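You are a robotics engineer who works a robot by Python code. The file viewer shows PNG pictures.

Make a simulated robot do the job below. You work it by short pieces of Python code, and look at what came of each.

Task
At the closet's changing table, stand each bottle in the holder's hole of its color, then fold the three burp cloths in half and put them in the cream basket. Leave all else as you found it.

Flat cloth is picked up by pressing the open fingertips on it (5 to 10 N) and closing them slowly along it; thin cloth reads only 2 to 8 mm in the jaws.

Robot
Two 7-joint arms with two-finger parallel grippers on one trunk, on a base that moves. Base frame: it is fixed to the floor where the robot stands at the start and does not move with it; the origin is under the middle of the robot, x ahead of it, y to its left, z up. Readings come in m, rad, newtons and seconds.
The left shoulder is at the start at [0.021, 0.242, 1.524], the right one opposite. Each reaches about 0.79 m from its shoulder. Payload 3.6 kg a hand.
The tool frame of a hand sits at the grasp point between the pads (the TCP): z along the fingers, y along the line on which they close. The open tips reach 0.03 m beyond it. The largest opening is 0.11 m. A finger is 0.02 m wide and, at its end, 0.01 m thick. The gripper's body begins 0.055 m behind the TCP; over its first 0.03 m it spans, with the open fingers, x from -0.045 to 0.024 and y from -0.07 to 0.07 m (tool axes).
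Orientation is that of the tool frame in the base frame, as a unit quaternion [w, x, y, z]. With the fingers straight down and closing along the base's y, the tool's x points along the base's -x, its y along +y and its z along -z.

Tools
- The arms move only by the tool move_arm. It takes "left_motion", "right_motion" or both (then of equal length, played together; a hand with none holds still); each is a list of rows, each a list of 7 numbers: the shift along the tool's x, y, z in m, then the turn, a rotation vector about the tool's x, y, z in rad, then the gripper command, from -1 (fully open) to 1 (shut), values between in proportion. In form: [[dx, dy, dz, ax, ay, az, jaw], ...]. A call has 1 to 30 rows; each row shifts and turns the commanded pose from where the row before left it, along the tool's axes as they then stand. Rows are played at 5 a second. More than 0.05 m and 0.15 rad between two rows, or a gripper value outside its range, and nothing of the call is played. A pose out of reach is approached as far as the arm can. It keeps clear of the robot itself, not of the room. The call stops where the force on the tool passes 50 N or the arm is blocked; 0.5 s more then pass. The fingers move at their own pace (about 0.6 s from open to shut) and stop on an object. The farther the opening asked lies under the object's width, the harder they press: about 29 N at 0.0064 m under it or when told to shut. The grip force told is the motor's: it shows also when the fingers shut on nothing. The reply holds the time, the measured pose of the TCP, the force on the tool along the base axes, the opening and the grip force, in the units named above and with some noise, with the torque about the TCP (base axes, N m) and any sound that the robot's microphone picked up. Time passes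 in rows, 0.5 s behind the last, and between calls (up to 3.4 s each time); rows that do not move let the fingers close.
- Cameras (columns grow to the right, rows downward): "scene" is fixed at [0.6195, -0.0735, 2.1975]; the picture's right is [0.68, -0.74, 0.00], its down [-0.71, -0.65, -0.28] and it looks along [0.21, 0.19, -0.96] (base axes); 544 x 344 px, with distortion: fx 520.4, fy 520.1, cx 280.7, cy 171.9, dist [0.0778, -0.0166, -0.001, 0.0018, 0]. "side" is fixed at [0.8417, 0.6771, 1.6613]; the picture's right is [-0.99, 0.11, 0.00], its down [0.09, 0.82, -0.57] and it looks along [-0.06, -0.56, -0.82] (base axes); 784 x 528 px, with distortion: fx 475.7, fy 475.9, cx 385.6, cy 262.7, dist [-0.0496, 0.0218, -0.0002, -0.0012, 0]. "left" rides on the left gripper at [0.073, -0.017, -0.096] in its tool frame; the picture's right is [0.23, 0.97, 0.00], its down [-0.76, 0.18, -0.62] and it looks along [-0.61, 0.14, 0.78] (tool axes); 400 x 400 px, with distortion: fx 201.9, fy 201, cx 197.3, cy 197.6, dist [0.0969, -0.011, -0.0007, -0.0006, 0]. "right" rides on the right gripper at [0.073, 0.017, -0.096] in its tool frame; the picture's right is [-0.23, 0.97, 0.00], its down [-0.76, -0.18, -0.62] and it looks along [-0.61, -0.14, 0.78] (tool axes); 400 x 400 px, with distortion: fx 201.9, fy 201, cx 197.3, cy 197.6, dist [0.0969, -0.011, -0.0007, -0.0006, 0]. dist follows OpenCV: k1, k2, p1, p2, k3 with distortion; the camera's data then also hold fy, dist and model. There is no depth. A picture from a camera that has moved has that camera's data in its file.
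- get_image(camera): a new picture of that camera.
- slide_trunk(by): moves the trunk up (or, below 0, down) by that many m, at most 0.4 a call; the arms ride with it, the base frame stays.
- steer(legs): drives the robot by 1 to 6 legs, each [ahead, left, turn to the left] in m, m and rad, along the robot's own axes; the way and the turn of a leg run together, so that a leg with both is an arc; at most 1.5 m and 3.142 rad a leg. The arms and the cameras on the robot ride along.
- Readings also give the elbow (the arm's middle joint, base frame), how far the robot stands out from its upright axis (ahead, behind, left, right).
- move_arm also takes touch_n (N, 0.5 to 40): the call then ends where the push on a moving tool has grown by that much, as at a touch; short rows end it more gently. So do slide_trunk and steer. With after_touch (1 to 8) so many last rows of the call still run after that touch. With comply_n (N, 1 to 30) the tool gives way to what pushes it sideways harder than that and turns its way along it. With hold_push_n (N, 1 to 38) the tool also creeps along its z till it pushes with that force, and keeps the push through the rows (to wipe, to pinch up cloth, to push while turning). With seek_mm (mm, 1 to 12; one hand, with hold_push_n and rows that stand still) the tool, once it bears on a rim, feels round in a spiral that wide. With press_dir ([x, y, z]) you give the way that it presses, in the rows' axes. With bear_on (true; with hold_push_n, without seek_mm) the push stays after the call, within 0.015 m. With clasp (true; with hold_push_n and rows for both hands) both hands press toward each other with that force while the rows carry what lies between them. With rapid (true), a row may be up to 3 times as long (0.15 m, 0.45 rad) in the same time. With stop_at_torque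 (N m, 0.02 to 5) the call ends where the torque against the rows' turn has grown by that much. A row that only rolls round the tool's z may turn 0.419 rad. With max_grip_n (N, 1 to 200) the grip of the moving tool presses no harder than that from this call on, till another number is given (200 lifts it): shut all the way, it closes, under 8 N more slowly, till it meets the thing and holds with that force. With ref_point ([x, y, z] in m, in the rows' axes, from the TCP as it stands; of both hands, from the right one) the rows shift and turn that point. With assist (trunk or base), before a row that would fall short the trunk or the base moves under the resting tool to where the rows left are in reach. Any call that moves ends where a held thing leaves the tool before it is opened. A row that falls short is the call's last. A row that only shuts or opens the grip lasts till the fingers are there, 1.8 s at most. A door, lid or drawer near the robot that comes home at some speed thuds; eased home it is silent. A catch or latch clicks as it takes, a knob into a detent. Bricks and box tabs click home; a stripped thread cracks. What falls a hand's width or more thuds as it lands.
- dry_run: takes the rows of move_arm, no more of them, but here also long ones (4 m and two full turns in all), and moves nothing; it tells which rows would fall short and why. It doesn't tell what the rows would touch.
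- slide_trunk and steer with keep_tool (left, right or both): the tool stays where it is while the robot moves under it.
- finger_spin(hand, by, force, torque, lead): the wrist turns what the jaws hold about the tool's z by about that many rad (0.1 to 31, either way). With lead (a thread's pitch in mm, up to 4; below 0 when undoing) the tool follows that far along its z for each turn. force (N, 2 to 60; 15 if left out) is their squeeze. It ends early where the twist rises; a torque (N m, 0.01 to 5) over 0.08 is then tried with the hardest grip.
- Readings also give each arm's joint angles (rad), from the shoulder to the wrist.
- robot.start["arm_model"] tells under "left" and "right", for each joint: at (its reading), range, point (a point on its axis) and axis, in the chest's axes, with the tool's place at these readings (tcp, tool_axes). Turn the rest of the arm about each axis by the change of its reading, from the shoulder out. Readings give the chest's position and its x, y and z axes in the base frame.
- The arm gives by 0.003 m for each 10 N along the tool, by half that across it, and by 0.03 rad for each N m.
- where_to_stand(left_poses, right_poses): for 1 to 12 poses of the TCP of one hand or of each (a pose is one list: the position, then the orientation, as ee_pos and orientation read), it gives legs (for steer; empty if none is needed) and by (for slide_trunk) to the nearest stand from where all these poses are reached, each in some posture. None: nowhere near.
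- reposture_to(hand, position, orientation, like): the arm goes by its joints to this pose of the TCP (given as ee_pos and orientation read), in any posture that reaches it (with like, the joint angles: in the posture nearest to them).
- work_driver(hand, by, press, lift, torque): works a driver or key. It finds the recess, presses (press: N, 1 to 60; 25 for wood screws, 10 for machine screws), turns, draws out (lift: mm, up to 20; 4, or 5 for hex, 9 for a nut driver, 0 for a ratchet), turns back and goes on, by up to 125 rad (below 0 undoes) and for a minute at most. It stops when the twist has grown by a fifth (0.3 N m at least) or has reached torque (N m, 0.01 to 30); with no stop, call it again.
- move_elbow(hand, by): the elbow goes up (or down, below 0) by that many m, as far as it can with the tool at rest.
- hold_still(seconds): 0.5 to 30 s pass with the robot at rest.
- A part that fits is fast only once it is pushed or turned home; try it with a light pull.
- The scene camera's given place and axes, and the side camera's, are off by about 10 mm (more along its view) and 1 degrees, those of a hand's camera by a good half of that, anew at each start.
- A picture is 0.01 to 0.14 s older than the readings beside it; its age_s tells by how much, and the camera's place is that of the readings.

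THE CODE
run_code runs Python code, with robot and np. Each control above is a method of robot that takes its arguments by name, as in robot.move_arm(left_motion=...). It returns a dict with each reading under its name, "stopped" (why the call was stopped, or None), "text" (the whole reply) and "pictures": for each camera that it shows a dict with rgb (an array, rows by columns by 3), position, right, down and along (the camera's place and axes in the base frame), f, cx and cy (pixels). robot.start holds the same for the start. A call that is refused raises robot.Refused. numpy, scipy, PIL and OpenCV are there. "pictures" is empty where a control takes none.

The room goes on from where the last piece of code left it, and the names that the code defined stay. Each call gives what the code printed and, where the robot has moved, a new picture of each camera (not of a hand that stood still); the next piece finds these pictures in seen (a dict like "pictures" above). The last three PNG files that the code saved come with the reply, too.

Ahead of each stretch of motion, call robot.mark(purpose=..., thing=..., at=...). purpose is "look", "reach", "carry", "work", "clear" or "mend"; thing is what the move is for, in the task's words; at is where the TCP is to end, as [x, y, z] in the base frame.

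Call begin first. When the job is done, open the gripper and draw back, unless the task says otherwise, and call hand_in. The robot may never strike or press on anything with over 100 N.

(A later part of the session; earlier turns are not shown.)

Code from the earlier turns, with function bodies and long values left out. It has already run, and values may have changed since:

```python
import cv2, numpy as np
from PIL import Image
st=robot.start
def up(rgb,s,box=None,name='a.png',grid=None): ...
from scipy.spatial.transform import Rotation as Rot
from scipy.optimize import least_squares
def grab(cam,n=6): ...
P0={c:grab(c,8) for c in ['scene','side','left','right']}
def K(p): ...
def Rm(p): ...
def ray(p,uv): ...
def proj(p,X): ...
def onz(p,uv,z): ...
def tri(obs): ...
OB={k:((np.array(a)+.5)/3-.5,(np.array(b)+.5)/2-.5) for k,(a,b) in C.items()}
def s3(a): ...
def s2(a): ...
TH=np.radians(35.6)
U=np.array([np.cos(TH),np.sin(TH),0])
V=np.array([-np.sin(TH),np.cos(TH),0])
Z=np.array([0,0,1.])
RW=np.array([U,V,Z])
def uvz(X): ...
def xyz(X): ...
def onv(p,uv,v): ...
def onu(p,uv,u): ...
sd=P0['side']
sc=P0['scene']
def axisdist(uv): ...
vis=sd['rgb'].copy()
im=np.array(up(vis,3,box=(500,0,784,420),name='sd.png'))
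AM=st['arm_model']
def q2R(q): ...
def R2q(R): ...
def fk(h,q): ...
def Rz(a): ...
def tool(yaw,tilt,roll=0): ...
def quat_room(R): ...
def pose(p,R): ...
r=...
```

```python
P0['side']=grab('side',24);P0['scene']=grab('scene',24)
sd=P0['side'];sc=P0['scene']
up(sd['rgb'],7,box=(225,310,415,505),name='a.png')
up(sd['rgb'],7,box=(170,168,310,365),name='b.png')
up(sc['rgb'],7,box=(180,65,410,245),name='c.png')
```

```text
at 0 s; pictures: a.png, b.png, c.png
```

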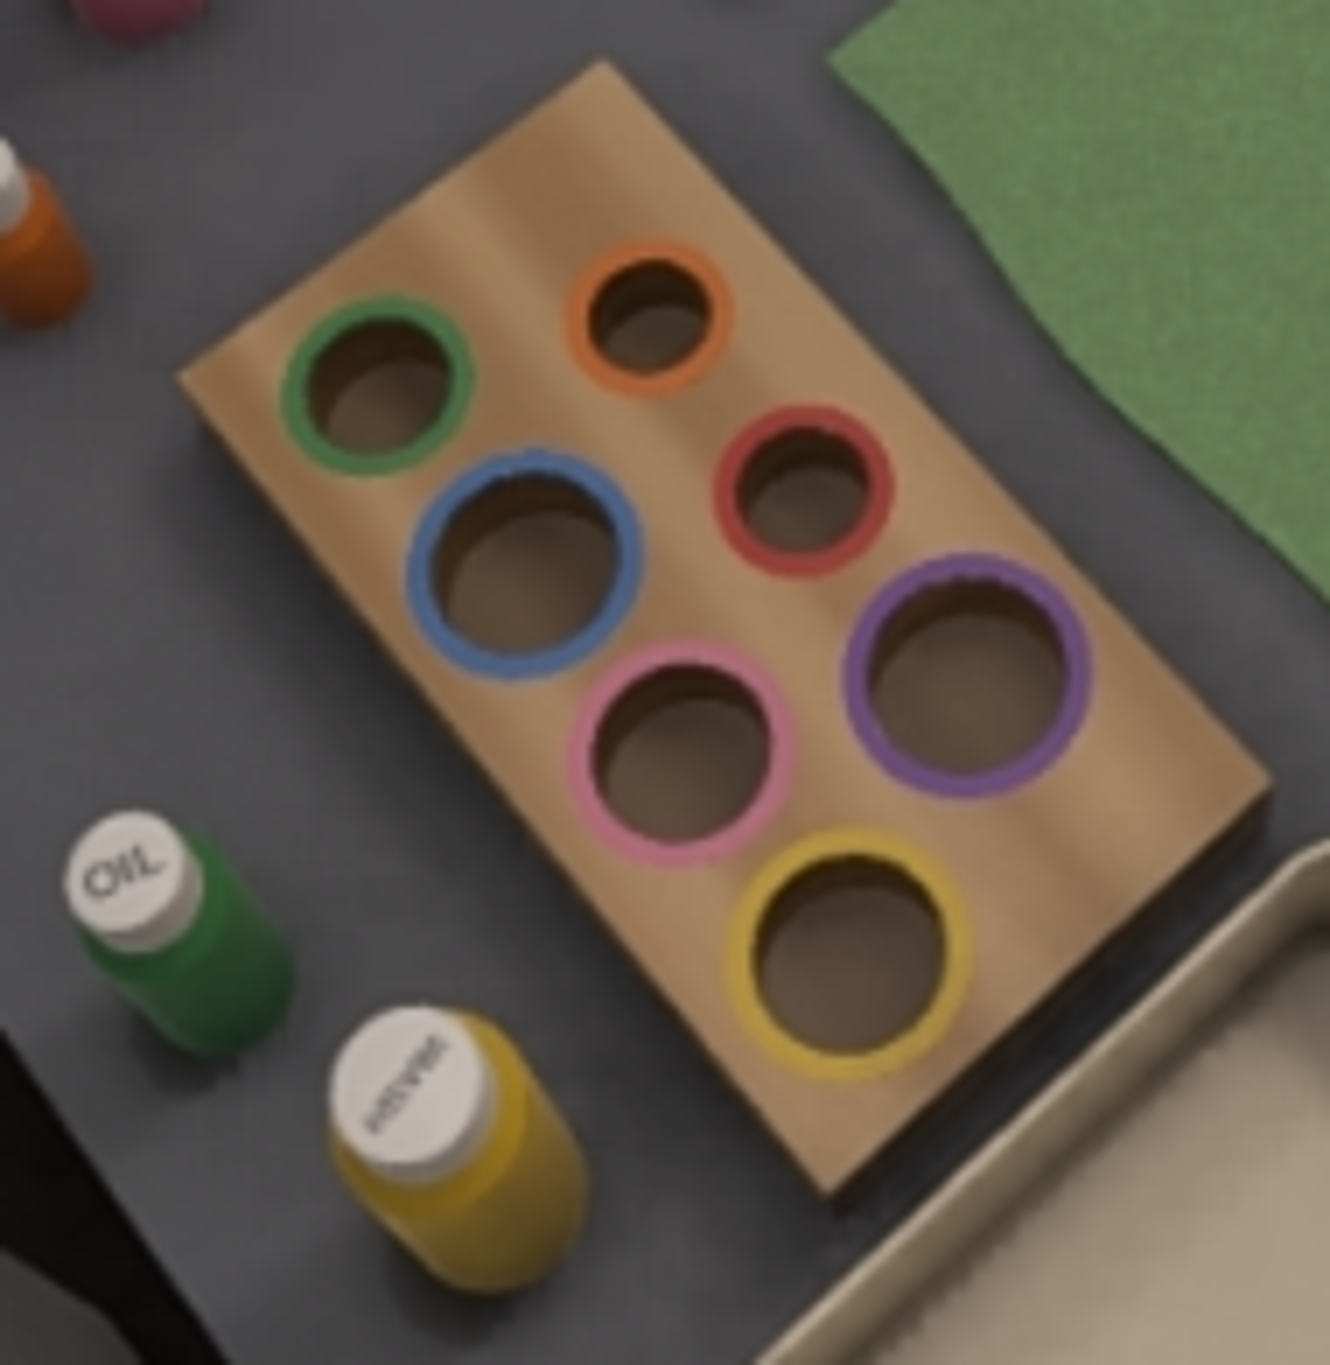

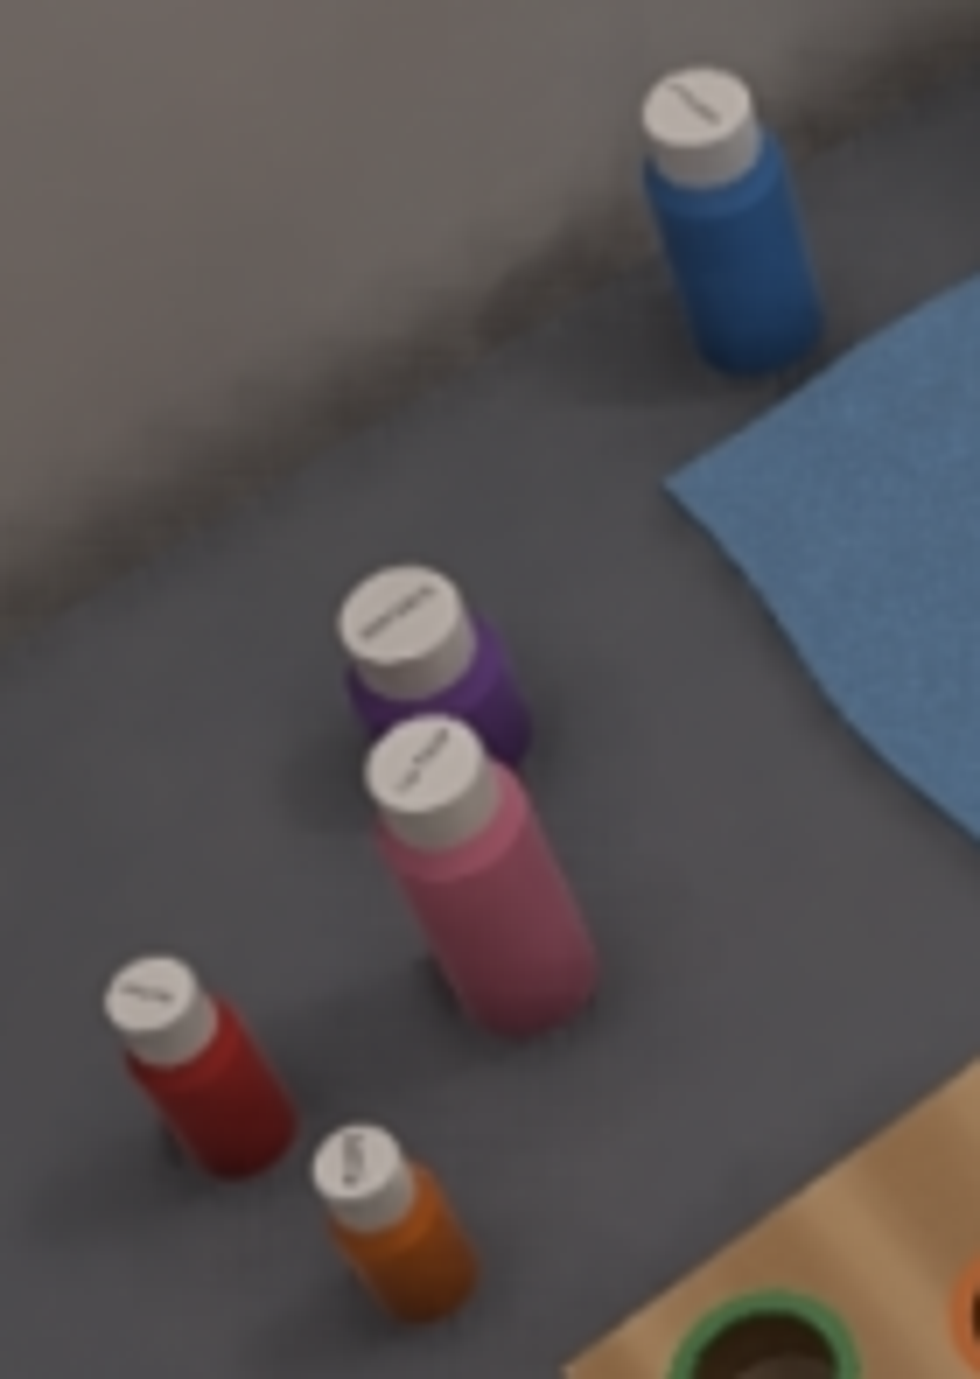

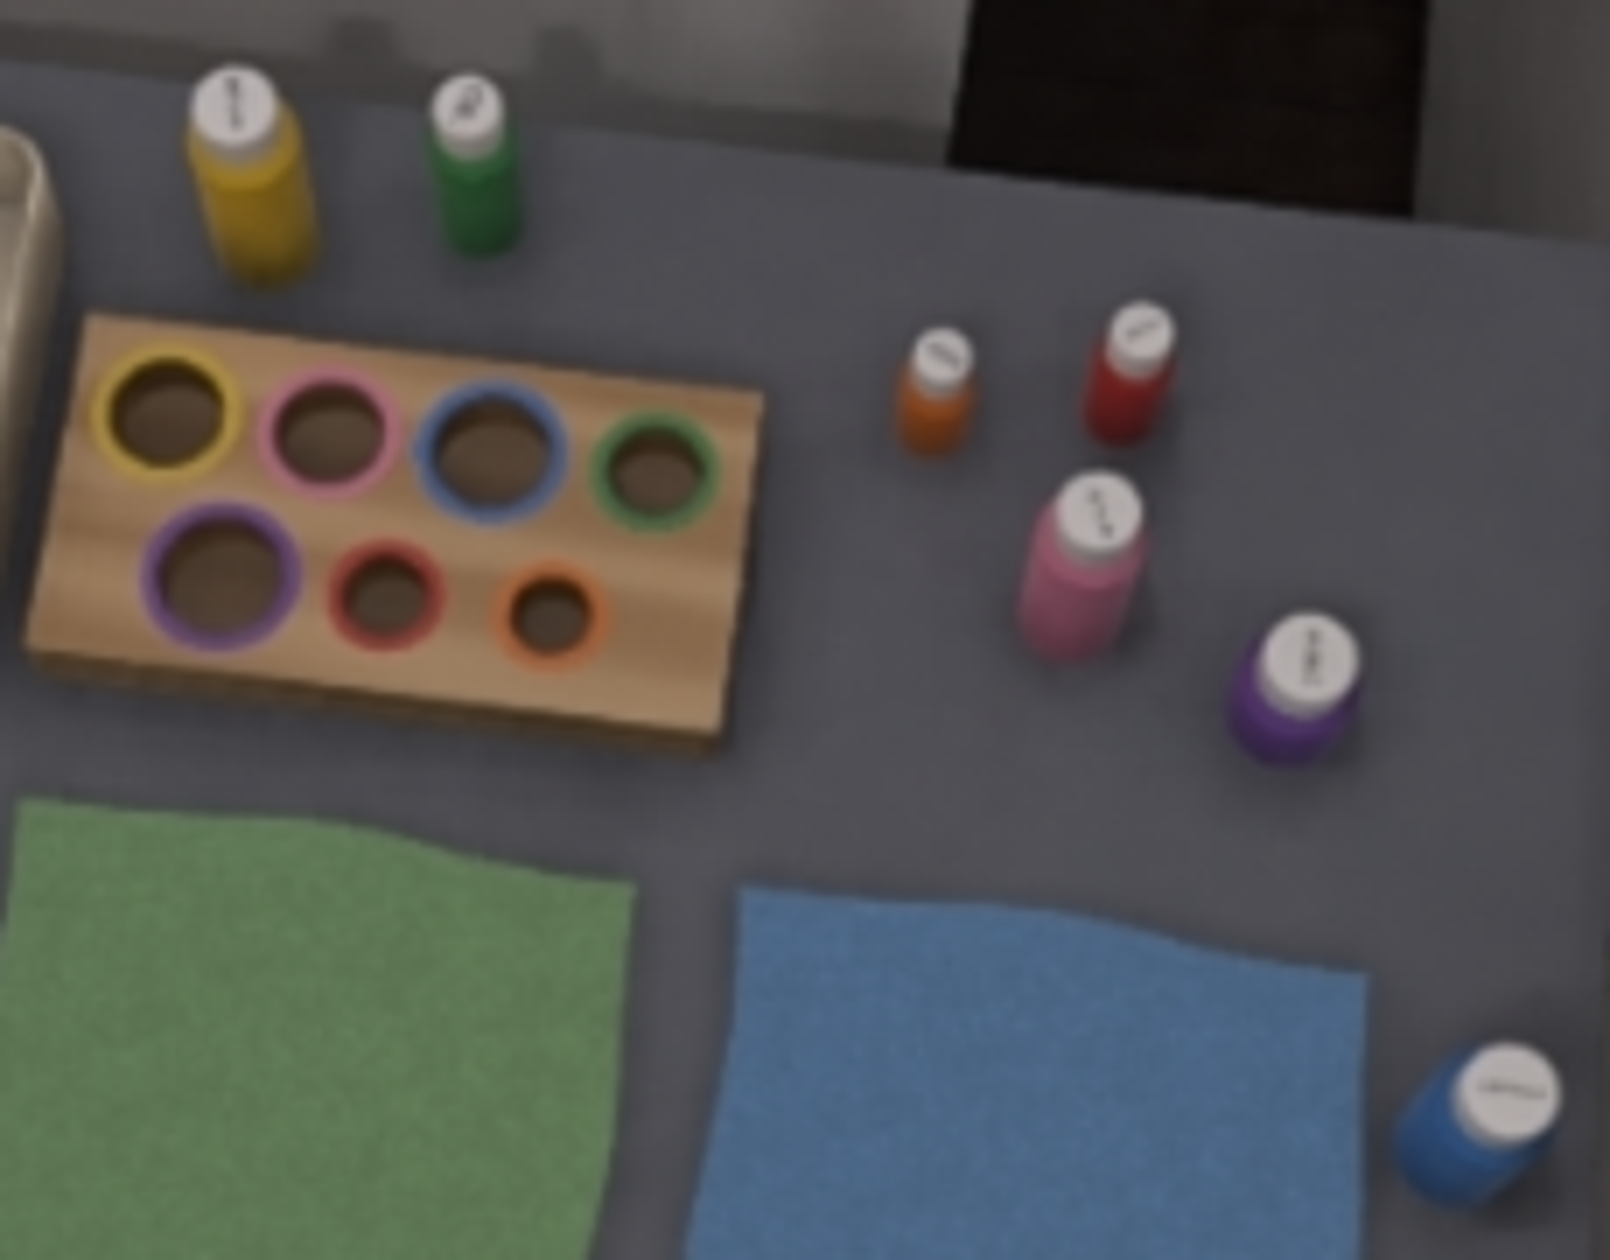

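```python
def zb(q,box,s): return (np.array(q,float)+.5)/s-.5+np.array(box[:2])
A=lambda q: zb(q,(225,310),7); B=lambda q: zb(q,(170,168),7); Cc=lambda q: zb(q,(180,65),7)
OB.update({'h_fl':(Cc((87,312)),A((830,1198))),'h_fr':(Cc((766,394)),A((175,376))),'h_nr':(Cc((721,733)),A((603,55))),'h_nl':(Cc((24,648)),A((1275,780))),
'Hy':(Cc((167,412)),A((849,954))),'Hp':(Cc((329,431)),A((681,753))),'Hb':(Cc((492,451)),A((525,565))),'Hg':(Cc((655,471)),A((378,386))),
'Hv':(Cc((221,575)),A((967,675))),'Hr':(Cc((386,595)),A((803,491))),'Ho':(Cc((551,615)),A((650,317))),
'By':(Cc((234,104)),A((408,1086))),'Bg':(Cc((468,107)),A((126,873))),'Bo':(Cc((943,355)),B((357,1162))),'Br':(Cc((1142,331)),B((151,994))),
'Bp':(Cc((1100,511)),B((426,764))),'Bv':(Cc((1311,658)),B((401,614))),'Bb':(Cc((1510,1091)),B((698,107))),
'gr_fl':(Cc((19,798)),OB['gr_fl'][1]),'gr_fr':(Cc((637,885)),A((825,58))),'bl_fl':(Cc((739,886)),OB['bl_fl'][1]),'bl_fr':(Cc((1369,974)),B((661,484)))})
del OB['knob']
# observations: (picture key, point name, uv, sigma)
PICS={'scene':sc,'side':sd,'l0':P0['left'],'r0':P0['right']}
PCAM={'scene':'scene','side':'side','l0':'left','r0':'right'}
OBS=[]
for k,(a,b) in OB.items():
    s=0.25 if k[0] in 'HB' else (0.4 if k[0]=='h' else (1.2 if k[0]=='t' else 0.6))
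    OBS+=[('scene',k,a,s),('side',k,b,s)]
for k,q in {'or_nr':(820,515),'gr_nl':(763,538),'gr_nr':(450,639),'gr_fl':(819,749),'gr_fr':(571,806),'bl_nl':(412,655),'bl_nr':(160,736)}.items():
    OBS.append(('l0',k,s3(q),0.8))
def adj(p,d):
    # d: shift (camera axes) and turn (camera axes)
    R=Rm(p); q=dict(p); q['position']=p['position']+d[:3]@R
    R2=(R.T@Rot.from_rotvec(d[3:6]).as_matrix()).T
    q['right'],q['down'],q['along']=R2; return q
CAMS=['scene','side','left','right']
def bundle(verbose=True):
    global DC,PT,ZT,ZH,DP
    names=sorted({o[1] for o in OBS})
    hp=[k for k in PICS if PCAM[k] in('left','right') and any(o[0]==k for o in OBS)]
    X0=[]
    for n in names:
        if 'PT' in globals() and n in PT: X0.append(PT[n])
        else: X0.append(tri([(PICS[o[0]],o[2]) for o in OBS if o[1]==n])[0])
    x0=np.r_[np.zeros(24),0.76,0.80,np.ravel(X0),np.zeros(6*len(hp))]
    idx={n:i for i,n in enumerate(names)}
    byp={k:[o for o in OBS if o[0]==k] for k in PICS}
    def f(x):
        d=x[:24].reshape(4,6); zt,zh=x[24:26]; X=x[26:26+3*len(names)].reshape(-1,3); dp=x[26+3*len(names):].reshape(-1,6)
        res=[(d[:2]/np.array([.007,.007,.012,.012,.012,.012])).ravel(),(d[2:]/np.array([.004,.004,.006,.007,.007,.007])).ravel(),(dp/np.array([.0015]*3+[.003]*3)).ravel()]
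        for k,os_ in byp.items():
            if not os_: continue
            dd=d[CAMS.index(PCAM[k])]+(dp[hp.index(k)] if k in hp else 0)
            p=adj(PICS[k],dd)
            res.append(((proj(p,X[[idx[o[1]] for o in os_]])-np.array([o[2] for o in os_]))/np.array([o[3] for o in os_])[:,None]).ravel())
        for n in names:
            if n[:2] in('or','gr','bl'): res.append([(X[idx[n],2]-zt-0.002)/0.001])
            if n[:2]=='t_': res.append([(X[idx[n],2]-zt)/0.001])
            if n[0] in 'hH': res.append([(X[idx[n],2]-zh)/0.0004])
        return np.concatenate(res)
    s=least_squares(f,x0,loss='soft_l1',f_scale=2)
    x=s.x; DC={c:x[6*i:6*i+6] for i,c in enumerate(CAMS)}; ZT,ZH=x[24:26]
    PT={n:x[26+3*i:29+3*i] for n,i in idx.items()}
    DP={k:x[26+3*len(names):].reshape(-1,6)[i] for i,k in enumerate(hp)}
    if verbose:
        print('rms',np.sqrt(np.mean(s.fun**2)),'ZT',ZT,'ZH',ZH)
        for c in CAMS: print(c,DC[c])
        for k in DP: print(k,DP[k])
        for n in names: print(n,uvz(PT[n]))
bundle()
SD=adj(sd,DC['side']);SC=adj(sc,DC['scene'])
def dia(p,a,b,z): 
    X=onz(p,[a,b],z); return np.linalg.norm(X[0]-X[1])
for k,a,b in [('Hy',(751,954),(948,954)),('Hp',(590,753),(772,753)),('Hb',(430,565),(620,565)),('Hg',(305,386),(452,386)),('Hv',(867,675),(1068,675)),('Hr',(736,491),(871,491)),('Ho',(587,317),(713,317))]:
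    print(k,round(dia(SD,A(a),A(b),ZH),4))
for k,a,b in [('By',(191,104),(277,104)),('Bg',(433,107),(503,107)),('Bo',(913,355),(973,355)),('Br',(1110,331),(1174,331)),('Bp',(1057,511),(1143,511)),('Bv',(1264,658),(1358,658)),('Bb',(1461,1091),(1559,1091))]:
    print(k,'cap',round(dia(SC,Cc(a),Cc(b),PT[k][2]),4),'h',PT[k][2]-ZT)
```

```text
rms 0.388049312101046 ZT 0.8093794876031037 ZH 0.8455756787706162
scene [ 0.0012 -0.0019  0.0001  0.01   -0.0004 -0.0074]
side [ 0.0043 -0.0056 -0.0077  0.0143 -0.0002  0.0013]
left [ 0.0005 -0.0004  0.0047  0.0028  0.0003  0.0055]
right [-0.  0. -0.  0. -0.  0.]
l0 [ 0.0001 -0.0001  0.0003  0.0005  0.      0.0009]
Bb [ 0.7641 -0.6724  0.915 ]
Bg [ 1.1033 -0.2448  0.9072]
Bo [ 1.0358 -0.441   0.8791]
Bp [ 0.9618 -0.5055  0.9233]
Br [ 1.0521 -0.5166  0.8887]
Bv [ 0.9317 -0.5944  0.8745]
By [ 1.0818 -0.1585  0.9286]
Hb [ 0.9864 -0.2683  0.8455]
Hg [ 0.9865 -0.334   0.8456]
Ho [ 0.9208 -0.3017  0.8456]
Hp [ 0.9861 -0.203   0.8456]
Hr [ 0.9207 -0.2362  0.8456]
Hv [ 0.9204 -0.1707  0.8456]
Hy [ 0.9856 -0.1376  0.8456]
bl_fl [ 0.8297 -0.3903  0.8119]
bl_fr [ 0.8278 -0.6355  0.8113]
bl_nl [ 0.5804 -0.3833  0.8113]
bl_nr [ 0.5782 -0.6291  0.8117]
gr_fl [ 0.8277 -0.1012  0.8117]
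gr_fr [ 0.826  -0.3484  0.8113]
gr_nl [ 0.579  -0.0954  0.8112]
gr_nr [ 0.5768 -0.3426  0.8115]
h_fl [ 1.0238 -0.098   0.8456]
h_fr [ 1.0252 -0.3727  0.8455]
h_nl [ 0.8807 -0.0997  0.8456]
h_nr [ 0.882  -0.3742  0.8456]
or_fr [ 0.8247 -0.0593  0.8112]
or_nl [0.5786 0.1926 0.811 ]
or_nr [ 0.5744 -0.0543  0.8117]
t_fr [ 1.1508 -0.7205  0.8091]
t_nl [0.5551 0.2375 0.8093]
t_nr [ 0.5606 -0.7278  0.8092]
Hy 0.0473
Hp 0.0452
Hb 0.0488
Hg 0.0391
Hv 0.0505
Hr 0.0351
Ho 0.0338
By cap 0.0329 h 0.11918469420933908
Bg cap 0.0273 h 0.09780278590333502
Bo cap 0.0234 h 0.069757486553225
Br cap 0.0248 h 0.07932041192600303
Bp cap 0.032 h 0.11394454942990129
Bv cap 0.0357 h 0.06511621595378181
Bb cap 0.0347 h 0.10560970008841164
at 0 s; pictures: none, as the robot has not moved
```

```python
box=(505,10,665,220)
im=np.array(up(sd['rgb'],6,box=box,name='a.png'))
for h in('left','right'):
    p=np.array(st[h+'_ee_pos']);R=q2R(st[h+'_orientation'])
    for cam,col in((sd,(255,0,0)),(SD,(255,255,0))):
        for s in(-1,1):
            c=[p+R@np.array([x,s*y,0.03]) for x,y in[(-.01,.055),(.01,.055),(.01,.065),(-.01,.065)]]
            q=(proj(cam,c)+.5-np.array(box[:2]))*6-.5
            cv2.polylines(im,[q.astype(np.int32)],True,col,1)
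Image.fromarray(im).save('a.png')
for k in ['or_nr','gr_nl','gr_nr','gr_fl','gr_fr','bl_nl','bl_nr']:
    o=[x for x in OBS if x[1]==k]
    d={x[0]:x[2] for x in o}
    print(k,uvz(tri([(PICS['l0'],d['l0']),(sd,d['side'])])[0]),uvz(tri([(PICS['l0'],d['l0']),(sc,d['scene'])])[0]))
```

```text
or_nr [ 0.5853 -0.0497  0.7966] [ 0.5606 -0.0583  0.8316]
gr_nl [ 0.5904 -0.091   0.7952] [ 0.5647 -0.0975  0.8297]
gr_nr [ 0.5872 -0.3446  0.7984] [ 0.5632 -0.3394  0.8298]
gr_fl [ 0.8405 -0.0959  0.8055] [ 0.8114 -0.1024  0.8252]
gr_fr [ 0.8385 -0.3465  0.8048] [ 0.8078 -0.3458  0.8269]
bl_nl [ 0.5912 -0.3843  0.7985] [ 0.5679 -0.3792  0.826 ]
bl_nr [ 0.5871 -0.627   0.805 ] [ 0.5671 -0.6228  0.8263]
at 0 s; pictures: a.png
```

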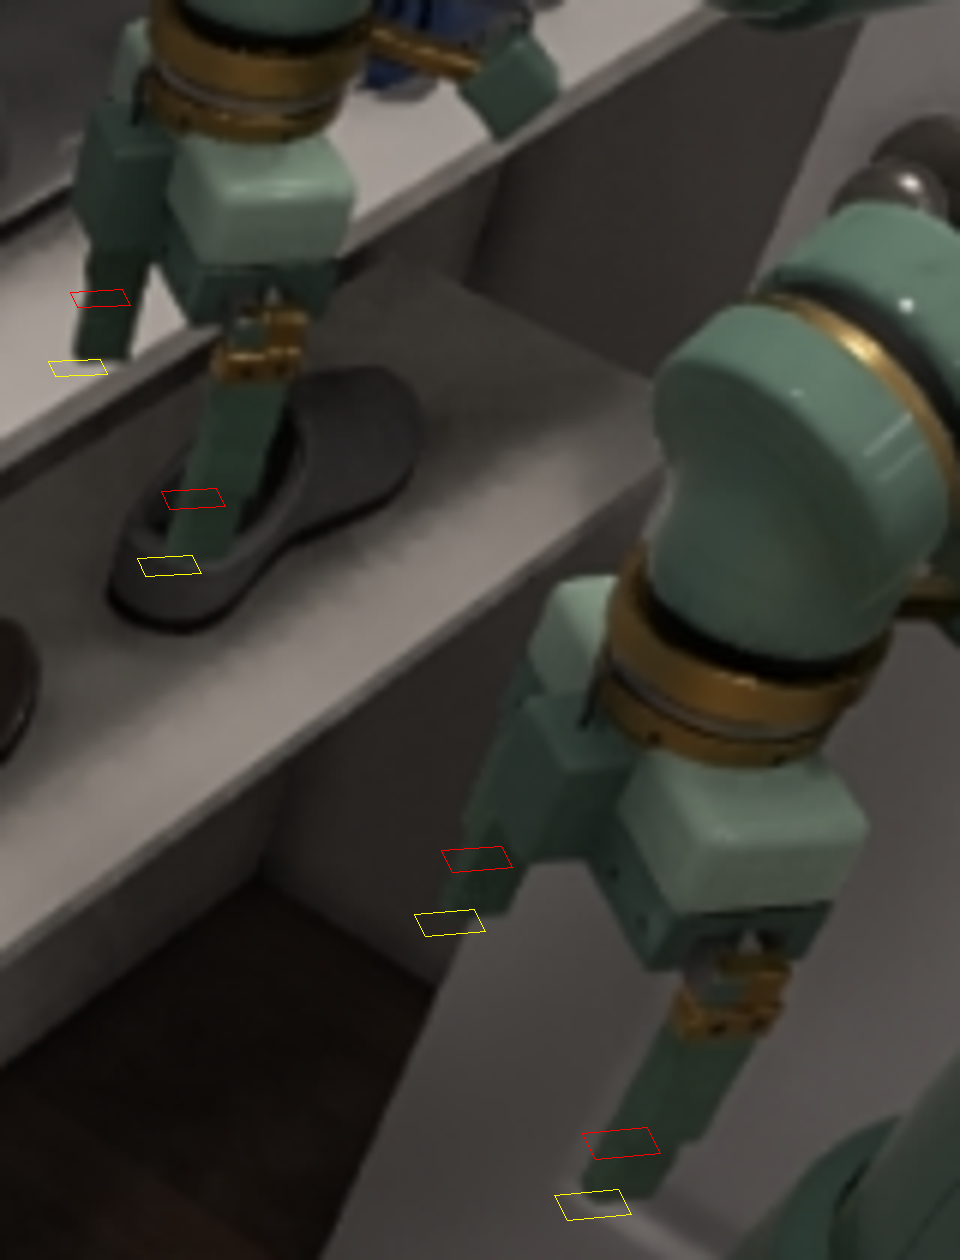

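```python
KNOWN=[]  # (picture key, X, uv, sigma px)
for h,qs in(('right',[(102,352),(193,553)]),('left',[(476,908),(620,1188)])):
    p=np.array(st[h+'_ee_pos']);R=q2R(st[h+'_orientation'])
    for s,q in zip((-1,1),qs): KNOWN.append(('side',p+R@np.array([0,s*0.06,0.03]),zb(q,(505,10),6),2.0))
def bundle(verbose=True,only=None):
    global DC,PT,ZT,ZH,DP,SD,SC
    names=sorted({o[1] for o in OBS})
    hp=[k for k in PICS if PCAM[k] in('left','right') and any(o[0]==k for o in OBS)]
    X0=[]
    for n in names:
        if n in PT: X0.append(PT[n])
        else: X0.append(tri([(PICS[o[0]],o[2]) for o in OBS if o[1]==n])[0])
    x0=np.r_[np.concatenate([DC[c] for c in CAMS]),ZT,ZH,np.ravel(X0),np.zeros(6*len(hp))]
    idx={n:i for i,n in enumerate(names)}
    byp={k:[o for o in OBS if o[0]==k] for k in PICS}
    def f(x):
        d=x[:24].reshape(4,6); zt,zh=x[24:26]; X=x[26:26+3*len(names)].reshape(-1,3); dp=x[26+3*len(names):].reshape(-1,6)
        res=[(d[:2]/np.array([.007,.007,.012,.012,.012,.012])).ravel(),(d[2:]/np.array([.004,.004,.006,.007,.007,.007])).ravel(),(dp/np.array([.0015]*3+[.003]*3)).ravel()]
        for k,os_ in byp.items():
            if not os_: continue
            dd=d[CAMS.index(PCAM[k])]+(dp[hp.index(k)] if k in hp else 0)
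            p=adj(PICS[k],dd)
            res.append(((proj(p,X[[idx[o[1]] for o in os_]])-np.array([o[2] for o in os_]))/np.array([o[3] for o in os_])[:,None]).ravel())
            kn=[o for o in KNOWN if o[0]==k]
            if kn: res.append(((proj(p,[o[1] for o in kn])-np.array([o[2] for o in kn]))/np.array([o[3] for o in kn])[:,None]).ravel())
        for n in names:
            if n[:2] in('or','gr','bl'): res.append([(X[idx[n],2]-zt-0.002)/0.001])
            if n[:2]=='t_': res.append([(X[idx[n],2]-zt)/0.001])
            if n[0] in 'hH': res.append([(X[idx[n],2]-zh)/0.0004])
        return np.concatenate(res)
    s=least_squares(f,x0,loss='soft_l1',f_scale=2)
    x=s.x; DC={c:x[6*i:6*i+6] for i,c in enumerate(CAMS)}; ZT,ZH=x[24:26]
    PT={n:x[26+3*i:29+3*i] for n,i in idx.items()}
    DP={k:x[26+3*len(names):].reshape(-1,6)[i] for i,k in enumerate(hp)}
    SD=adj(sd,DC['side']);SC=adj(sc,DC['scene'])
    if verbose:
        print('rms',np.sqrt(np.mean(s.fun**2)),'ZT',ZT,'ZH',ZH)
        for c in CAMS: print(c,DC[c])
        for k in DP: print(k,DP[k])
        for n in names:
            if only is None or n[0] in only: print(n,uvz(PT[n]))
bundle()
L0=adj(P0['left'],DC['left'])
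print('left wall floor',uvz(onz(L0,[s3((888,10)),s3((895,160)),s3((912,420))],0.0)))
print('right wall floor',uvz(onz(L0,[s3((40,0)),s3((230,260)),s3((460,580))],0.0)))
print('upper shelf wall corner',onv(SD,s2((702,172)),-0.745), 'lower',onv(SD,s2((722,372)),-0.745))
for z in (0.95,0.98,1.0): print(z,uvz(onz(SD,[s2((845,268)),s2((1250,22))],z)))
for sp in [(1080,998),(985,1003),(942,1005),(918,1006)]:
    print(sp,onv(SC,s3(sp),-0.495))
def axisdist(uv):
    d=ray(SD,uv)[0]; o=SD['position']
    t=-(o[:2]@d[:2])/(d[:2]@d[:2]); X=o+t*d
    return np.hypot(*X[:2]).round(3),X
for q in [(1085,600),(1160,540),(1200,495),(1240,445),(1290,400),(1330,360),(1375,312),(1400,300),(1440,285),(1440,100),(1455,30),(1360,680),(1400,590),(1455,510),(1465,470),(1525,385),(1530,330)]:
    print(q,axisdist(s2(q)))
print('knob',uvz(tri([(SC,s3((897,142))),(SD,s2((277,822)))])[0]))
```

```text
rms 0.39707966881538437 ZT 0.8026707746347559 ZH 0.8397550635762661
scene [ 0.0025 -0.0033  0.0019  0.0117  0.0016 -0.0097]
side [ 0.0012 -0.0033 -0.0065  0.0121 -0.0038  0.0007]
left [-0.0005 -0.0001  0.0115  0.0027  0.0002  0.0044]
right [-0.  0. -0. -0.  0. -0.]
l0 [-0.0001 -0.      0.0005  0.0005  0.      0.0008]
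Bb [ 0.7705 -0.6772  0.909 ]
Bg [ 1.11   -0.2472  0.9021]
Bo [ 1.0428 -0.4443  0.8738]
Bp [ 0.9686 -0.509   0.9181]
Br [ 1.0593 -0.5201  0.8834]
Bv [ 0.9387 -0.5985  0.8688]
By [ 1.0881 -0.1605  0.9235]
Hb [ 0.9928 -0.2711  0.8397]
Hg [ 0.9931 -0.337   0.8398]
Ho [ 0.9271 -0.3047  0.8398]
Hp [ 0.9924 -0.2055  0.8398]
Hr [ 0.9268 -0.239   0.8398]
Hv [ 0.9264 -0.1732  0.8398]
Hy [ 0.9918 -0.1399  0.8397]
bl_fl [ 0.8359 -0.394   0.8052]
bl_fr [ 0.8346 -0.6403  0.8046]
bl_nl [ 0.5858 -0.3873  0.8045]
bl_nr [ 0.584  -0.6342  0.8049]
gr_fl [ 0.8332 -0.1037  0.8051]
gr_fr [ 0.8321 -0.352   0.8047]
gr_nl [ 0.5838 -0.0983  0.8045]
gr_nr [ 0.5821 -0.3465  0.8048]
h_fl [ 1.03   -0.1001  0.8397]
h_fr [ 1.0321 -0.3759  0.8397]
h_nl [ 0.8864 -0.1021  0.8397]
h_nr [ 0.8883 -0.3776  0.8397]
or_fr [ 0.8301 -0.0617  0.8046]
or_nl [0.5828 0.1905 0.8042]
or_nr [ 0.5791 -0.0571  0.8049]
t_fr [ 1.1595 -0.7255  0.8024]
t_nl [0.5591 0.2355 0.8026]
t_nr [ 0.5665 -0.7334  0.8025]
left wall floor [[0.4053 0.2736 0.    ]
 [0.5722 0.2734 0.    ]
 [1.0075 0.2739 0.    ]]
right wall floor [[-0.0091 -0.7509  0.    ]
 [ 0.2949 -0.7481  0.    ]
 [ 1.0081 -0.7425  0.    ]]
upper shelf wall corner [[ 0.4742 -0.745   0.9866]] lower [[ 0.4636 -0.745   0.6393]]
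0.95 [[ 0.4371 -0.5342  0.95  ]
 [-0.431  -0.535   0.95  ]]
0.98 [[ 0.4639 -0.5094  0.98  ]
 [-0.368  -0.5101  0.98  ]]
1.0 [[ 0.4817 -0.4928  1.    ]
 [-0.326  -0.4934  1.    ]]
(1080, 998) [[ 0.4754 -0.495   1.7015]]
(985, 1003) [[ 0.4733 -0.495   1.3884]]
(942, 1005) [[ 0.4714 -0.495   1.0638]]
(918, 1006) [[ 0.4696 -0.495   0.7362]]
(1085, 600) (np.float64(0.232), array([ 0.1811, -0.1451,  0.1767]))
(1160, 540) (np.float64(0.171), array([ 0.1272, -0.1145,  0.4063]))
(1200, 495) (np.float64(0.154), array([ 0.1126, -0.1047,  0.5376]))
(1240, 445) (np.float64(0.142), array([ 0.103 , -0.0979,  0.6607]))
(1290, 400) (np.float64(0.118), array([ 0.0839, -0.0833,  0.7661]))
(1330, 360) (np.float64(0.104), array([ 0.0727, -0.0742,  0.8465]))
(1375, 312) (np.float64(0.091), array([ 0.0631, -0.0659,  0.9309]))
(1400, 300) (np.float64(0.076), array([ 0.0519, -0.0558,  0.9568]))
(1440, 285) (np.float64(0.051), array([ 0.034 , -0.0383,  0.9919]))
(1440, 100) (np.float64(0.149), array([ 0.1083, -0.1017,  1.173 ]))
(1455, 30) (np.float64(0.169), array([ 0.125 , -0.1131,  1.2357]))
(1360, 680) (np.float64(0.183), array([-0.0893,  0.1602,  0.4024]))
(1400, 590) (np.float64(0.135), array([-0.0708,  0.1144,  0.5867]))
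(1455, 510) (np.float64(0.114), array([-0.0619,  0.096 ,  0.7458]))
(1465, 470) (np.float64(0.092), array([-0.0514,  0.0761,  0.8009]))
(1525, 385) (np.float64(0.078), array([-0.0444,  0.064 ,  0.9339]))
(1530, 330) (np.float64(0.046), array([-0.0274,  0.037 ,  0.9905]))
knob [ 1.2144 -0.3778  0.9279]
at 0 s; pictures: none, as the robot has not moved
```

```python
for q in [((517,455),(834,862)),((552,256),(651,1040))]:
    X,e=tri([(SC,s3(q[0])),(SD,s2(q[1]))]);print(uvz(X),e)
zr=X[2]
print(uvz(onz(SC,[s3(q) for q in [(187,400),(200,412),(510,458),(528,445),(559,270),(545,251),(245,215),(231,228)]],zr)))
print(uvz(onz(SC,[s3(q) for q in [(262,250),(535,283),(215,420)]],ZT+0.004)))
print('or_fl',uvz(onz(SC,s3((238,500)),ZT+0.002)))
def chest(stand):
    u,v,hd,z=stand; return np.array([u,v,z]),Rz(np.radians(hd))
def ik(h,stand,p,R,q0,wsw=0.05,sw0=0.0,it=60):
    c,Rc=chest(stand); pt=Rc.T@(np.array(p)-c); Rt=Rc.T@R
    lo,hi=np.array(AM[h]['range']).T
    def f(q):
        t,T,pts,ax=fk(h,q)
        return np.r_[(t-pt)*10,Rot.from_matrix(Rt.T@T).as_rotvec()*2,wsw*(swivel(h,pts)-sw0),0.003*(q-q0)]
    s=least_squares(f,np.clip(q0,lo+.031,hi-.031),bounds=(lo+.03,hi-.03),max_nfev=it)
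    t,T,pts,ax=fk(h,s.x)
    return s.x,np.linalg.norm(t-pt),np.linalg.norm(Rot.from_matrix(Rt.T@T).as_rotvec()),pts@Rc.T+c,swivel(h,pts)
def swivel(h,pts):
    S,E,W=pts[1],pts[3],pts[5]; n=(W-S)/np.linalg.norm(W-S)
    d=np.array([0,0,-1.]);d=d-n*(n@d);d/=np.linalg.norm(d); e=np.cross(n,d)
    a=np.arctan2((E-S)@e,(E-S)@d)
    return a if h=='left' else -a
def slerp(R0,R1,t): return R0@Rot.from_rotvec(Rot.from_matrix(R0.T@R1).as_rotvec()*t).as_matrix()
def follow(h,stand,q,wps,n=4,pr=True):
    c,Rc=chest(stand); t,T,_,_=fk(h,q); p0=Rc@t+c;R0=Rc@T
    for name,p,R in wps:
        for i in range(1,n+1):
            q,e,er,pts,sw=ik(h,stand,p0+(np.array(p)-p0)*i/n,slerp(R0,R,i/n),q)
        p0=np.array(p,float);R0=R
        if pr: print(f'{name:8s} e={e:.4f} {er:.3f} sw={np.degrees(sw):5.0f} d={np.linalg.norm(pts[5]-pts[1]):.3f} elbow',pts[3].round(3),'q',q.round(2))
    return q
STAND=(0.41,-0.12,15,1.30)
P={k:uvz(v) for k,v in PT.items()}
w=[]
for k,yaw,hy in [('g',10,10),('b',-70,10),('p',-15,10),('y',10,10),('o',-10,10),('r',-10,10),('v',-25,10)]:
    b=P['B'+k];hh=P['H'+k]
    w+=[('B'+k,b,tool(yaw,35)),('H'+k,[hh[0],hh[1],b[2]+0.01],tool(hy,35)),('up',[hh[0],hh[1],b[2]+0.12],tool(hy,35))]
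q=follow('right',STAND,np.array(AM['right']['at']),w)
```

```text
[ 0.8908 -0.0747  0.8632] [np.float64(0.0003395928959875612), np.float64(0.00033959289598735256)]
[ 1.0872 -0.0702  0.8668] [np.float64(0.0009960576277200416), np.float64(0.0009960576277200605)]
[[ 0.9014  0.2256  0.8668]
 [ 0.8918  0.2114  0.8668]
 [ 0.8862 -0.0703  0.8668]
 [ 0.9006 -0.0839  0.8668]
 [ 1.0747 -0.0799  0.8668]
 [ 1.092  -0.0635  0.8668]
 [ 1.089   0.2185  0.8668]
 [ 1.0741  0.228   0.8668]]
[[ 1.0829  0.2227  0.8067]
 [ 1.0854 -0.0439  0.8067]
 [ 0.9052  0.2245  0.8067]]
or_fl [[0.8316 0.1854 0.8047]]
Bg       e=0.0000 0.000 sw=   -1 d=0.572 elbow [ 0.718 -0.31   1.087] q [0.73 0.06 0.1  0.84 2.83 1.12 2.81]
Hg       e=0.0000 0.000 sw=    0 d=0.458 elbow [ 0.603 -0.351  1.007] q [0.26 0.07 0.27 1.61 2.81 1.52 2.5 ]
up       e=0.0000 0.000 sw=    0 d=0.413 elbow [ 0.64  -0.351  1.025] q [0.39 0.11 0.26 1.83 2.6  1.99 2.33]
Bb       e=0.0000 0.000 sw=  -10 d=0.407 elbow [ 0.557 -0.356  0.994] q [ 0.16 -0.01  1.12  1.86  2.33  1.59  2.97]
Hb       e=0.0000 0.000 sw=   -0 d=0.458 elbow [ 0.607 -0.331  1.009] q [0.29 0.03 0.11 1.61 2.71 1.53 2.67]
up       e=0.0000 0.000 sw=    0 d=0.415 elbow [ 0.645 -0.326  1.028] q [0.42 0.05 0.1  1.82 2.5  2.   2.46]
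Bp       e=0.0000 0.000 sw=   -0 d=0.455 elbow [ 0.598 -0.386  1.008] q [0.23 0.16 0.59 1.63 2.74 1.54 2.61]
Hp       e=0.0000 0.000 sw=   -0 d=0.466 elbow [ 0.617 -0.309  1.016] q [ 0.34 -0.01 -0.04  1.57  2.61  1.55  2.81]
up       e=0.0000 0.000 sw=    0 d=0.426 elbow [ 0.653 -0.298  1.037] q [ 0.48 -0.02 -0.04  1.77  2.4   2.01  2.58]
By       e=0.0000 0.000 sw=   -1 d=0.563 elbow [ 0.706 -0.272  1.086] q [ 0.72 -0.06 -0.03  0.93  2.68  1.23  2.97]
Hy       e=0.0000 0.000 sw=   -0 d=0.485 elbow [ 0.63  -0.282  1.027] q [ 0.41 -0.08 -0.17  1.47  2.53  1.55  2.96]
up       e=0.0000 0.000 sw=    0 d=0.448 elbow [ 0.661 -0.267  1.05 ] q [ 0.54 -0.1  -0.16  1.66  2.33  1.98  2.71]
Bo       e=0.0000 0.000 sw=    0 d=0.526 elbow [ 0.65  -0.376  1.032] q [0.41 0.18 0.4  1.22 2.8  1.24 2.8 ]
Ho       e=0.0000 0.000 sw=   -0 d=0.420 elbow [ 0.535 -0.345  0.99 ] q [0.05 0.01 0.19 1.8  2.78 1.47 2.62]
up       e=0.0000 0.000 sw=    0 d=0.362 elbow [ 0.574 -0.342  0.998] q [0.17 0.03 0.18 2.05 2.55 1.97 2.42]
Br       e=0.0000 0.000 sw=   -9 d=0.551 elbow [ 0.684 -0.393  1.057] q [0.54 0.25 0.62 1.03 2.83 1.19 2.55]
Hr       e=0.0000 0.000 sw=   -0 d=0.423 elbow [ 0.546 -0.333  0.992] q [ 0.09 -0.   -0.01  1.78  2.65  1.5   2.8 ]
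up       e=0.0000 0.000 sw=    0 d=0.368 elbow [ 0.585 -0.323  1.002] q [ 0.22 -0.   -0.01  2.02  2.42  2.    2.55]
Bv       e=0.0000 0.000 sw=    0 d=0.489 elbow [ 0.591 -0.406  1.009] q [0.2  0.2  0.77 1.44 2.83 1.32 2.67]
Hv       e=0.0000 0.000 sw=   -3 d=0.450 elbow [ 0.556 -0.307  0.996] q [ 0.14 -0.06 -0.15  1.65  2.55  1.43  2.97]
up       e=0.0000 0.000 sw=    0 d=0.395 elbow [ 0.59  -0.302  1.006] q [ 0.26 -0.05 -0.18  1.91  2.37  1.92  2.74]
at 0 s; pictures: none, as the robot has not moved
```

```python
w=[('mid',[0.92,-0.25,1.05],tool(15,15,-90))]
for k,yaw,hy in [('g',10,10),('b',-45,10),('p',-15,10),('y',10,10),('o',-10,10),('r',-10,10),('v',-25,10)]:
    b=P['B'+k];hh=P['H'+k]
    w+=[('B'+k,b,tool(yaw,35,180)),('H'+k,[hh[0],hh[1],b[2]+0.01],tool(hy,35,180))]
print(tool(0,0,-90),tool(0,0,90))
def cl(vc,s):  # s=+1 left, -1 right
    ro=90*s
    return [('pin',[0.707,vc+s*0.07,0.834],tool(0,0,ro)),('lift',[0.74,vc+s*0.07,1.03],tool(0,20,ro)),('over',[1.03,0.072+s*0.07,1.02],tool(0,55,ro)),('touch',[1.02,0.072+s*0.07,0.94],tool(0,50,ro)),('low',[0.92,0.072+s*0.07,0.85],tool(0,15,ro)),('up',[0.90,0.072+s*0.07,0.95],tool(0,15,ro))]
q=follow('right',STAND,np.array(AM['right']['at']),w+cl(0.065,-1)+cl(-0.225,-1)[:2]+[('drag',[0.707,-0.42,0.834],tool(0,0,-90))])
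print()
q=follow('left',STAND,np.array(AM['left']['at']),[('park',[0.72,0.10,0.96],tool(0,10,90))]+cl(0.065,1)+cl(-0.225,1))
```

```text
[[-0. -1.  0.]
 [-1.  0.  0.]
 [ 0.  0. -1.]] [[-0.  1.  0.]
 [ 1.  0.  0.]
 [ 0.  0. -1.]]
mid      e=0.0001 0.001 sw=   25 d=0.396 elbow [ 0.687 -0.402  1.061] q [ 0.53  0.36 -0.24  1.9   2.33  2.83  0.68]
Bg       e=0.0000 0.000 sw=   -1 d=0.572 elbow [ 0.718 -0.31   1.087] q [ 0.73  0.06  0.1   0.84  2.83  1.12 -0.34]
Hg       e=0.0000 0.000 sw=    0 d=0.458 elbow [ 0.603 -0.351  1.007] q [ 0.26  0.07  0.27  1.61  2.81  1.52 -0.64]
Bb       e=0.0000 0.000 sw=    0 d=0.400 elbow [ 0.518 -0.382  0.99 ] q [ 0.02  0.04  1.16  1.89  2.74  1.58 -0.57]
Hb       e=0.0000 0.000 sw=   -0 d=0.458 elbow [ 0.607 -0.331  1.009] q [ 0.29  0.03  0.11  1.61  2.71  1.53 -0.48]
Bp       e=0.0000 0.000 sw=    0 d=0.455 elbow [ 0.598 -0.386  1.008] q [ 0.23  0.16  0.59  1.63  2.74  1.54 -0.53]
Hp       e=0.0000 0.000 sw=   -0 d=0.466 elbow [ 0.617 -0.309  1.016] q [ 0.34 -0.01 -0.04  1.57  2.61  1.55 -0.33]
By       e=0.0000 0.000 sw=   -0 d=0.563 elbow [ 0.707 -0.274  1.086] q [ 0.72 -0.05 -0.05  0.93  2.7   1.23 -0.16]
Hy       e=0.0000 0.000 sw=   -0 d=0.485 elbow [ 0.63  -0.282  1.027] q [ 0.41 -0.08 -0.17  1.47  2.53  1.55 -0.18]
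Bo       e=0.0000 0.000 sw=    0 d=0.526 elbow [ 0.65  -0.376  1.032] q [ 0.41  0.18  0.4   1.22  2.8   1.24 -0.34]
Ho       e=0.0000 0.000 sw=   -0 d=0.420 elbow [ 0.535 -0.345  0.99 ] q [ 0.05  0.01  0.19  1.8   2.78  1.47 -0.52]
Br       e=0.0000 0.000 sw=   -9 d=0.551 elbow [ 0.684 -0.393  1.057] q [ 0.54  0.25  0.62  1.03  2.83  1.19 -0.59]
Hr       e=0.0000 0.000 sw=   -0 d=0.423 elbow [ 0.546 -0.333  0.992] q [ 0.09 -0.   -0.01  1.78  2.65  1.5  -0.34]
Bv       e=0.0000 0.000 sw=    0 d=0.489 elbow [ 0.591 -0.407  1.009] q [ 0.2   0.2   0.77  1.44  2.83  1.32 -0.47]
Hv       e=0.0000 0.000 sw=   -0 d=0.450 elbow [ 0.56  -0.316  0.996] q [ 0.15 -0.03 -0.18  1.65  2.56  1.44 -0.13]
pin      e=0.0000 0.000 sw=   -0 d=0.491 elbow [ 0.553 -0.25   1.009] q [ 0.21 -0.2  -0.73  1.43  2.4   2.14  1.84]
lift     e=0.0042 0.029 sw=   -7 d=0.397 elbow [ 0.541 -0.199  1.029] q [ 0.23 -0.37 -0.72  1.9   1.39  2.83  1.06]
over     e=0.0000 0.000 sw=    0 d=0.547 elbow [ 0.663 -0.192  1.09 ] q [ 0.68 -0.32 -0.37  1.07  2.11  1.3   2.04]
touch    e=0.0000 0.000 sw=   -0 d=0.571 elbow [ 0.662 -0.193  1.088] q [ 0.68 -0.31 -0.37  0.85  2.16  1.15  2.21]
low      e=0.0000 0.000 sw=   -0 d=0.581 elbow [ 0.662 -0.191  1.09 ] q [ 0.68 -0.32 -0.37  0.73  2.51  1.53  1.9 ]
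up       e=0.0000 0.000 sw=    0 d=0.529 elbow [ 0.648 -0.196  1.076] q [ 0.61 -0.31 -0.41  1.2   2.26  2.07  1.6 ]
pin      e=0.0000 0.000 sw=    0 d=0.355 elbow [ 0.428 -0.364  0.994] q [-0.3  -0.01  0.02  2.08  2.35  2.22  1.02]
lift     e=0.0295 0.069 sw=  -23 d=0.250 elbow [ 0.489 -0.235  1.008] q [-0.01 -0.37  0.12  2.48  1.37  2.83  0.07]
drag     e=0.0000 0.000 sw=    0 d=0.358 elbow [ 0.434 -0.329  0.993] q [-0.24 -0.16  0.56  2.07  2.35  2.23  0.46]

park     e=0.0000 0.000 sw=    0 d=0.356 elbow [0.44  0.114 0.996] q [ 0.14 -0.05 -0.32  2.08  1.24 -2.81 -0.27]
pin      e=0.0000 0.000 sw=    0 d=0.439 elbow [0.42  0.121 0.992] q [ 0.08 -0.02 -0.21  1.71  0.8  -2.23 -0.82]
lift     e=0.0001 0.001 sw=   19 d=0.322 elbow [0.469 0.205 1.017] q [ 0.32  0.22 -0.37  2.21  1.58 -2.83 -0.  ]
over     e=0.0000 0.000 sw=    0 d=0.537 elbow [0.589 0.129 1.08 ] q [ 0.69 -0.14 -0.17  1.14  0.33 -1.03 -1.35]
touch    e=0.0000 0.000 sw=    0 d=0.562 elbow [0.586 0.129 1.077] q [ 0.67 -0.14 -0.17  0.94  0.28 -0.87 -1.41]
low      e=0.0000 0.000 sw=   -0 d=0.571 elbow [0.585 0.129 1.076] q [ 0.67 -0.13 -0.17  0.85  0.45 -1.5  -1.18]
up       e=0.0000 0.000 sw=   -0 d=0.513 elbow [0.57  0.128 1.063] q [ 0.61 -0.12 -0.18  1.3   0.69 -2.04 -0.93]
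pin      e=0.0000 0.000 sw=   -0 d=0.517 elbow [0.481 0.026 1.024] q [ 0.24 -0.32 -0.9   1.28  0.69 -2.06 -0.2 ]
lift     e=0.0000 0.000 sw=    6 d=0.423 elbow [0.512 0.017 1.042] q [ 0.36 -0.37 -0.96  1.78  1.02 -2.74  0.28]
over     e=0.0000 0.000 sw=    0 d=0.537 elbow [0.589 0.129 1.08 ] q [ 0.69 -0.14 -0.17  1.14  0.33 -1.03 -1.35]
touch    e=0.0000 0.000 sw=    0 d=0.562 elbow [0.586 0.129 1.077] q [ 0.67 -0.14 -0.17  0.94  0.28 -0.87 -1.41]
low      e=0.0000 0.000 sw=   -0 d=0.571 elbow [0.585 0.129 1.076] q [ 0.67 -0.13 -0.17  0.85  0.45 -1.5  -1.18]
up       e=0.0000 0.000 sw=   -0 d=0.513 elbow [0.57  0.128 1.063] q [ 0.61 -0.12 -0.18  1.3   0.69 -2.04 -0.93]
at 0 s; pictures: none, as the robot has not moved
```

```python
LAST=dict(st)
def upd(r):
    global LAST
    LAST.update({k:v for k,v in r.items() if k not in('pictures',)}); return r
def cur(h): return uvz(LAST[h+'_ee_pos']),RW@q2R(LAST[h+'_orientation'])
def standnow():
    c=uvz(LAST['chest position']); x,y,hd=LAST['robot x, y, heading']
    return (c[0],c[1],np.degrees(hd-TH),c[2])
def show(r=None,hs=('left','right')):
    if r is not None: print('stopped:',r.get('stopped'),'t',r.get('time_s'), [l for l in r['text'].split('\n') if ':' not in l or 'sound' in l or 'heard' in l][:4])
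    print('stand',np.round(standnow(),3))
    for h in hs:
        p,R=cur(h)
        print(h,p,'z',R[:,2].round(3),'y',R[:,1].round(3),'w',LAST[h+'_width'],'g',LAST[h+'_gripper_force'],'F',uvz(LAST[h+'_contact_force']).round(1),'elbow',uvz(LAST[h+'_elbow']).round(3),'q',np.round(LAST[h+'_joint angles'],2))
def arc_to(u,v,hd):
    x,y,h=LAST['robot x, y, heading']; T=xyz([u,v,0]); th=np.radians(hd)+TH-h
    d=Rz(-h)@(T-np.array([x,y,0]))
    if abs(th)<1e-4: return [d[0],d[1],th]
    M=np.array([[np.sin(th),-(1-np.cos(th))],[1-np.cos(th),np.sin(th)]])/th
    a=np.linalg.solve(M,d[:2]); return [float(a[0]),float(a[1]),float(th)]
leg=arc_to(0.41,-0.12,15); print(leg)
robot.mark(purpose='reach',thing='changing table, green bottle',at=[float(x) for x in xyz([0.882,-0.186,1.09])])
r=upd(robot.steer(legs=[[x*0.55 for x in leg]])); print(r['text']); show(r)
```

```text
[0.4387477783836579, -0.04489396588012869, 0.8821366015091306]
time_s: 4.1
left_ee_pos: [0.5349, 0.3157, 1.0783]
left_orientation: [-0.002, -0.247, 0.969, -0.001]
left_contact_force: [-0.4, -0.2, 0.4]
left_moment: [0.02, -0.05, 0.0]
left_width: 0.11
left_gripper_force: 0.0
left_joint angles: [0.276, -0.045, -0.386, 1.531, 0.881, -2.265, 1.222]
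left_elbow: [0.2498, 0.2871, 1.2321]
right_ee_pos: [0.7119, 0.0777, 1.0896]
right_orientation: [0.002, -0.242, 0.97, -0.002]
right_contact_force: [0.0, -0.2, 0.2]
right_moment: [0.02, -0.01, 0.0]
right_width: 0.11
right_gripper_force: 0.0
right_joint angles: [0.351, -0.033, -0.14, 1.459, 2.334, 2.269, 2.471]
right_elbow: [0.4809, -0.0931, 1.2408]
trunk travel left (down, up): [-0.637, 0.126]
robot x, y, heading: [0.2372, 0.0365, 0.496]
stands out: [0.5, 0.33, 0.3, 0.3]
chest position: [0.2382, 0.035, 1.5238]
chest axes: [[0.8807, 0.4736, -0.0037], [-0.4736, 0.8807, 0.0001], [0.0033, 0.0017, 1.0]]
stopped: None t 4.1 []
stand [ 0.214 -0.11  -7.181  1.524]
left [ 0.6187 -0.0547  1.0783] z [-0.004 -0.    -1.   ] y [ 0.122  0.993 -0.001] w 0.11 g 0.0 F [-0.4  0.1  0.4] elbow [0.37  0.088 1.232] q [ 0.28 -0.04 -0.39  1.53  0.88 -2.26  1.22]
right [ 0.6241 -0.3512  1.0896] z [ 0.002 -0.005 -1.   ] y [ 0.132  0.991 -0.005] w 0.11 g 0.0 F [-0.1 -0.2  0.2] elbow [ 0.337 -0.356  1.241] q [ 0.35 -0.03 -0.14  1.46  2.33  2.27  2.47]
at 4 s; pictures: scene, right, left, side
```

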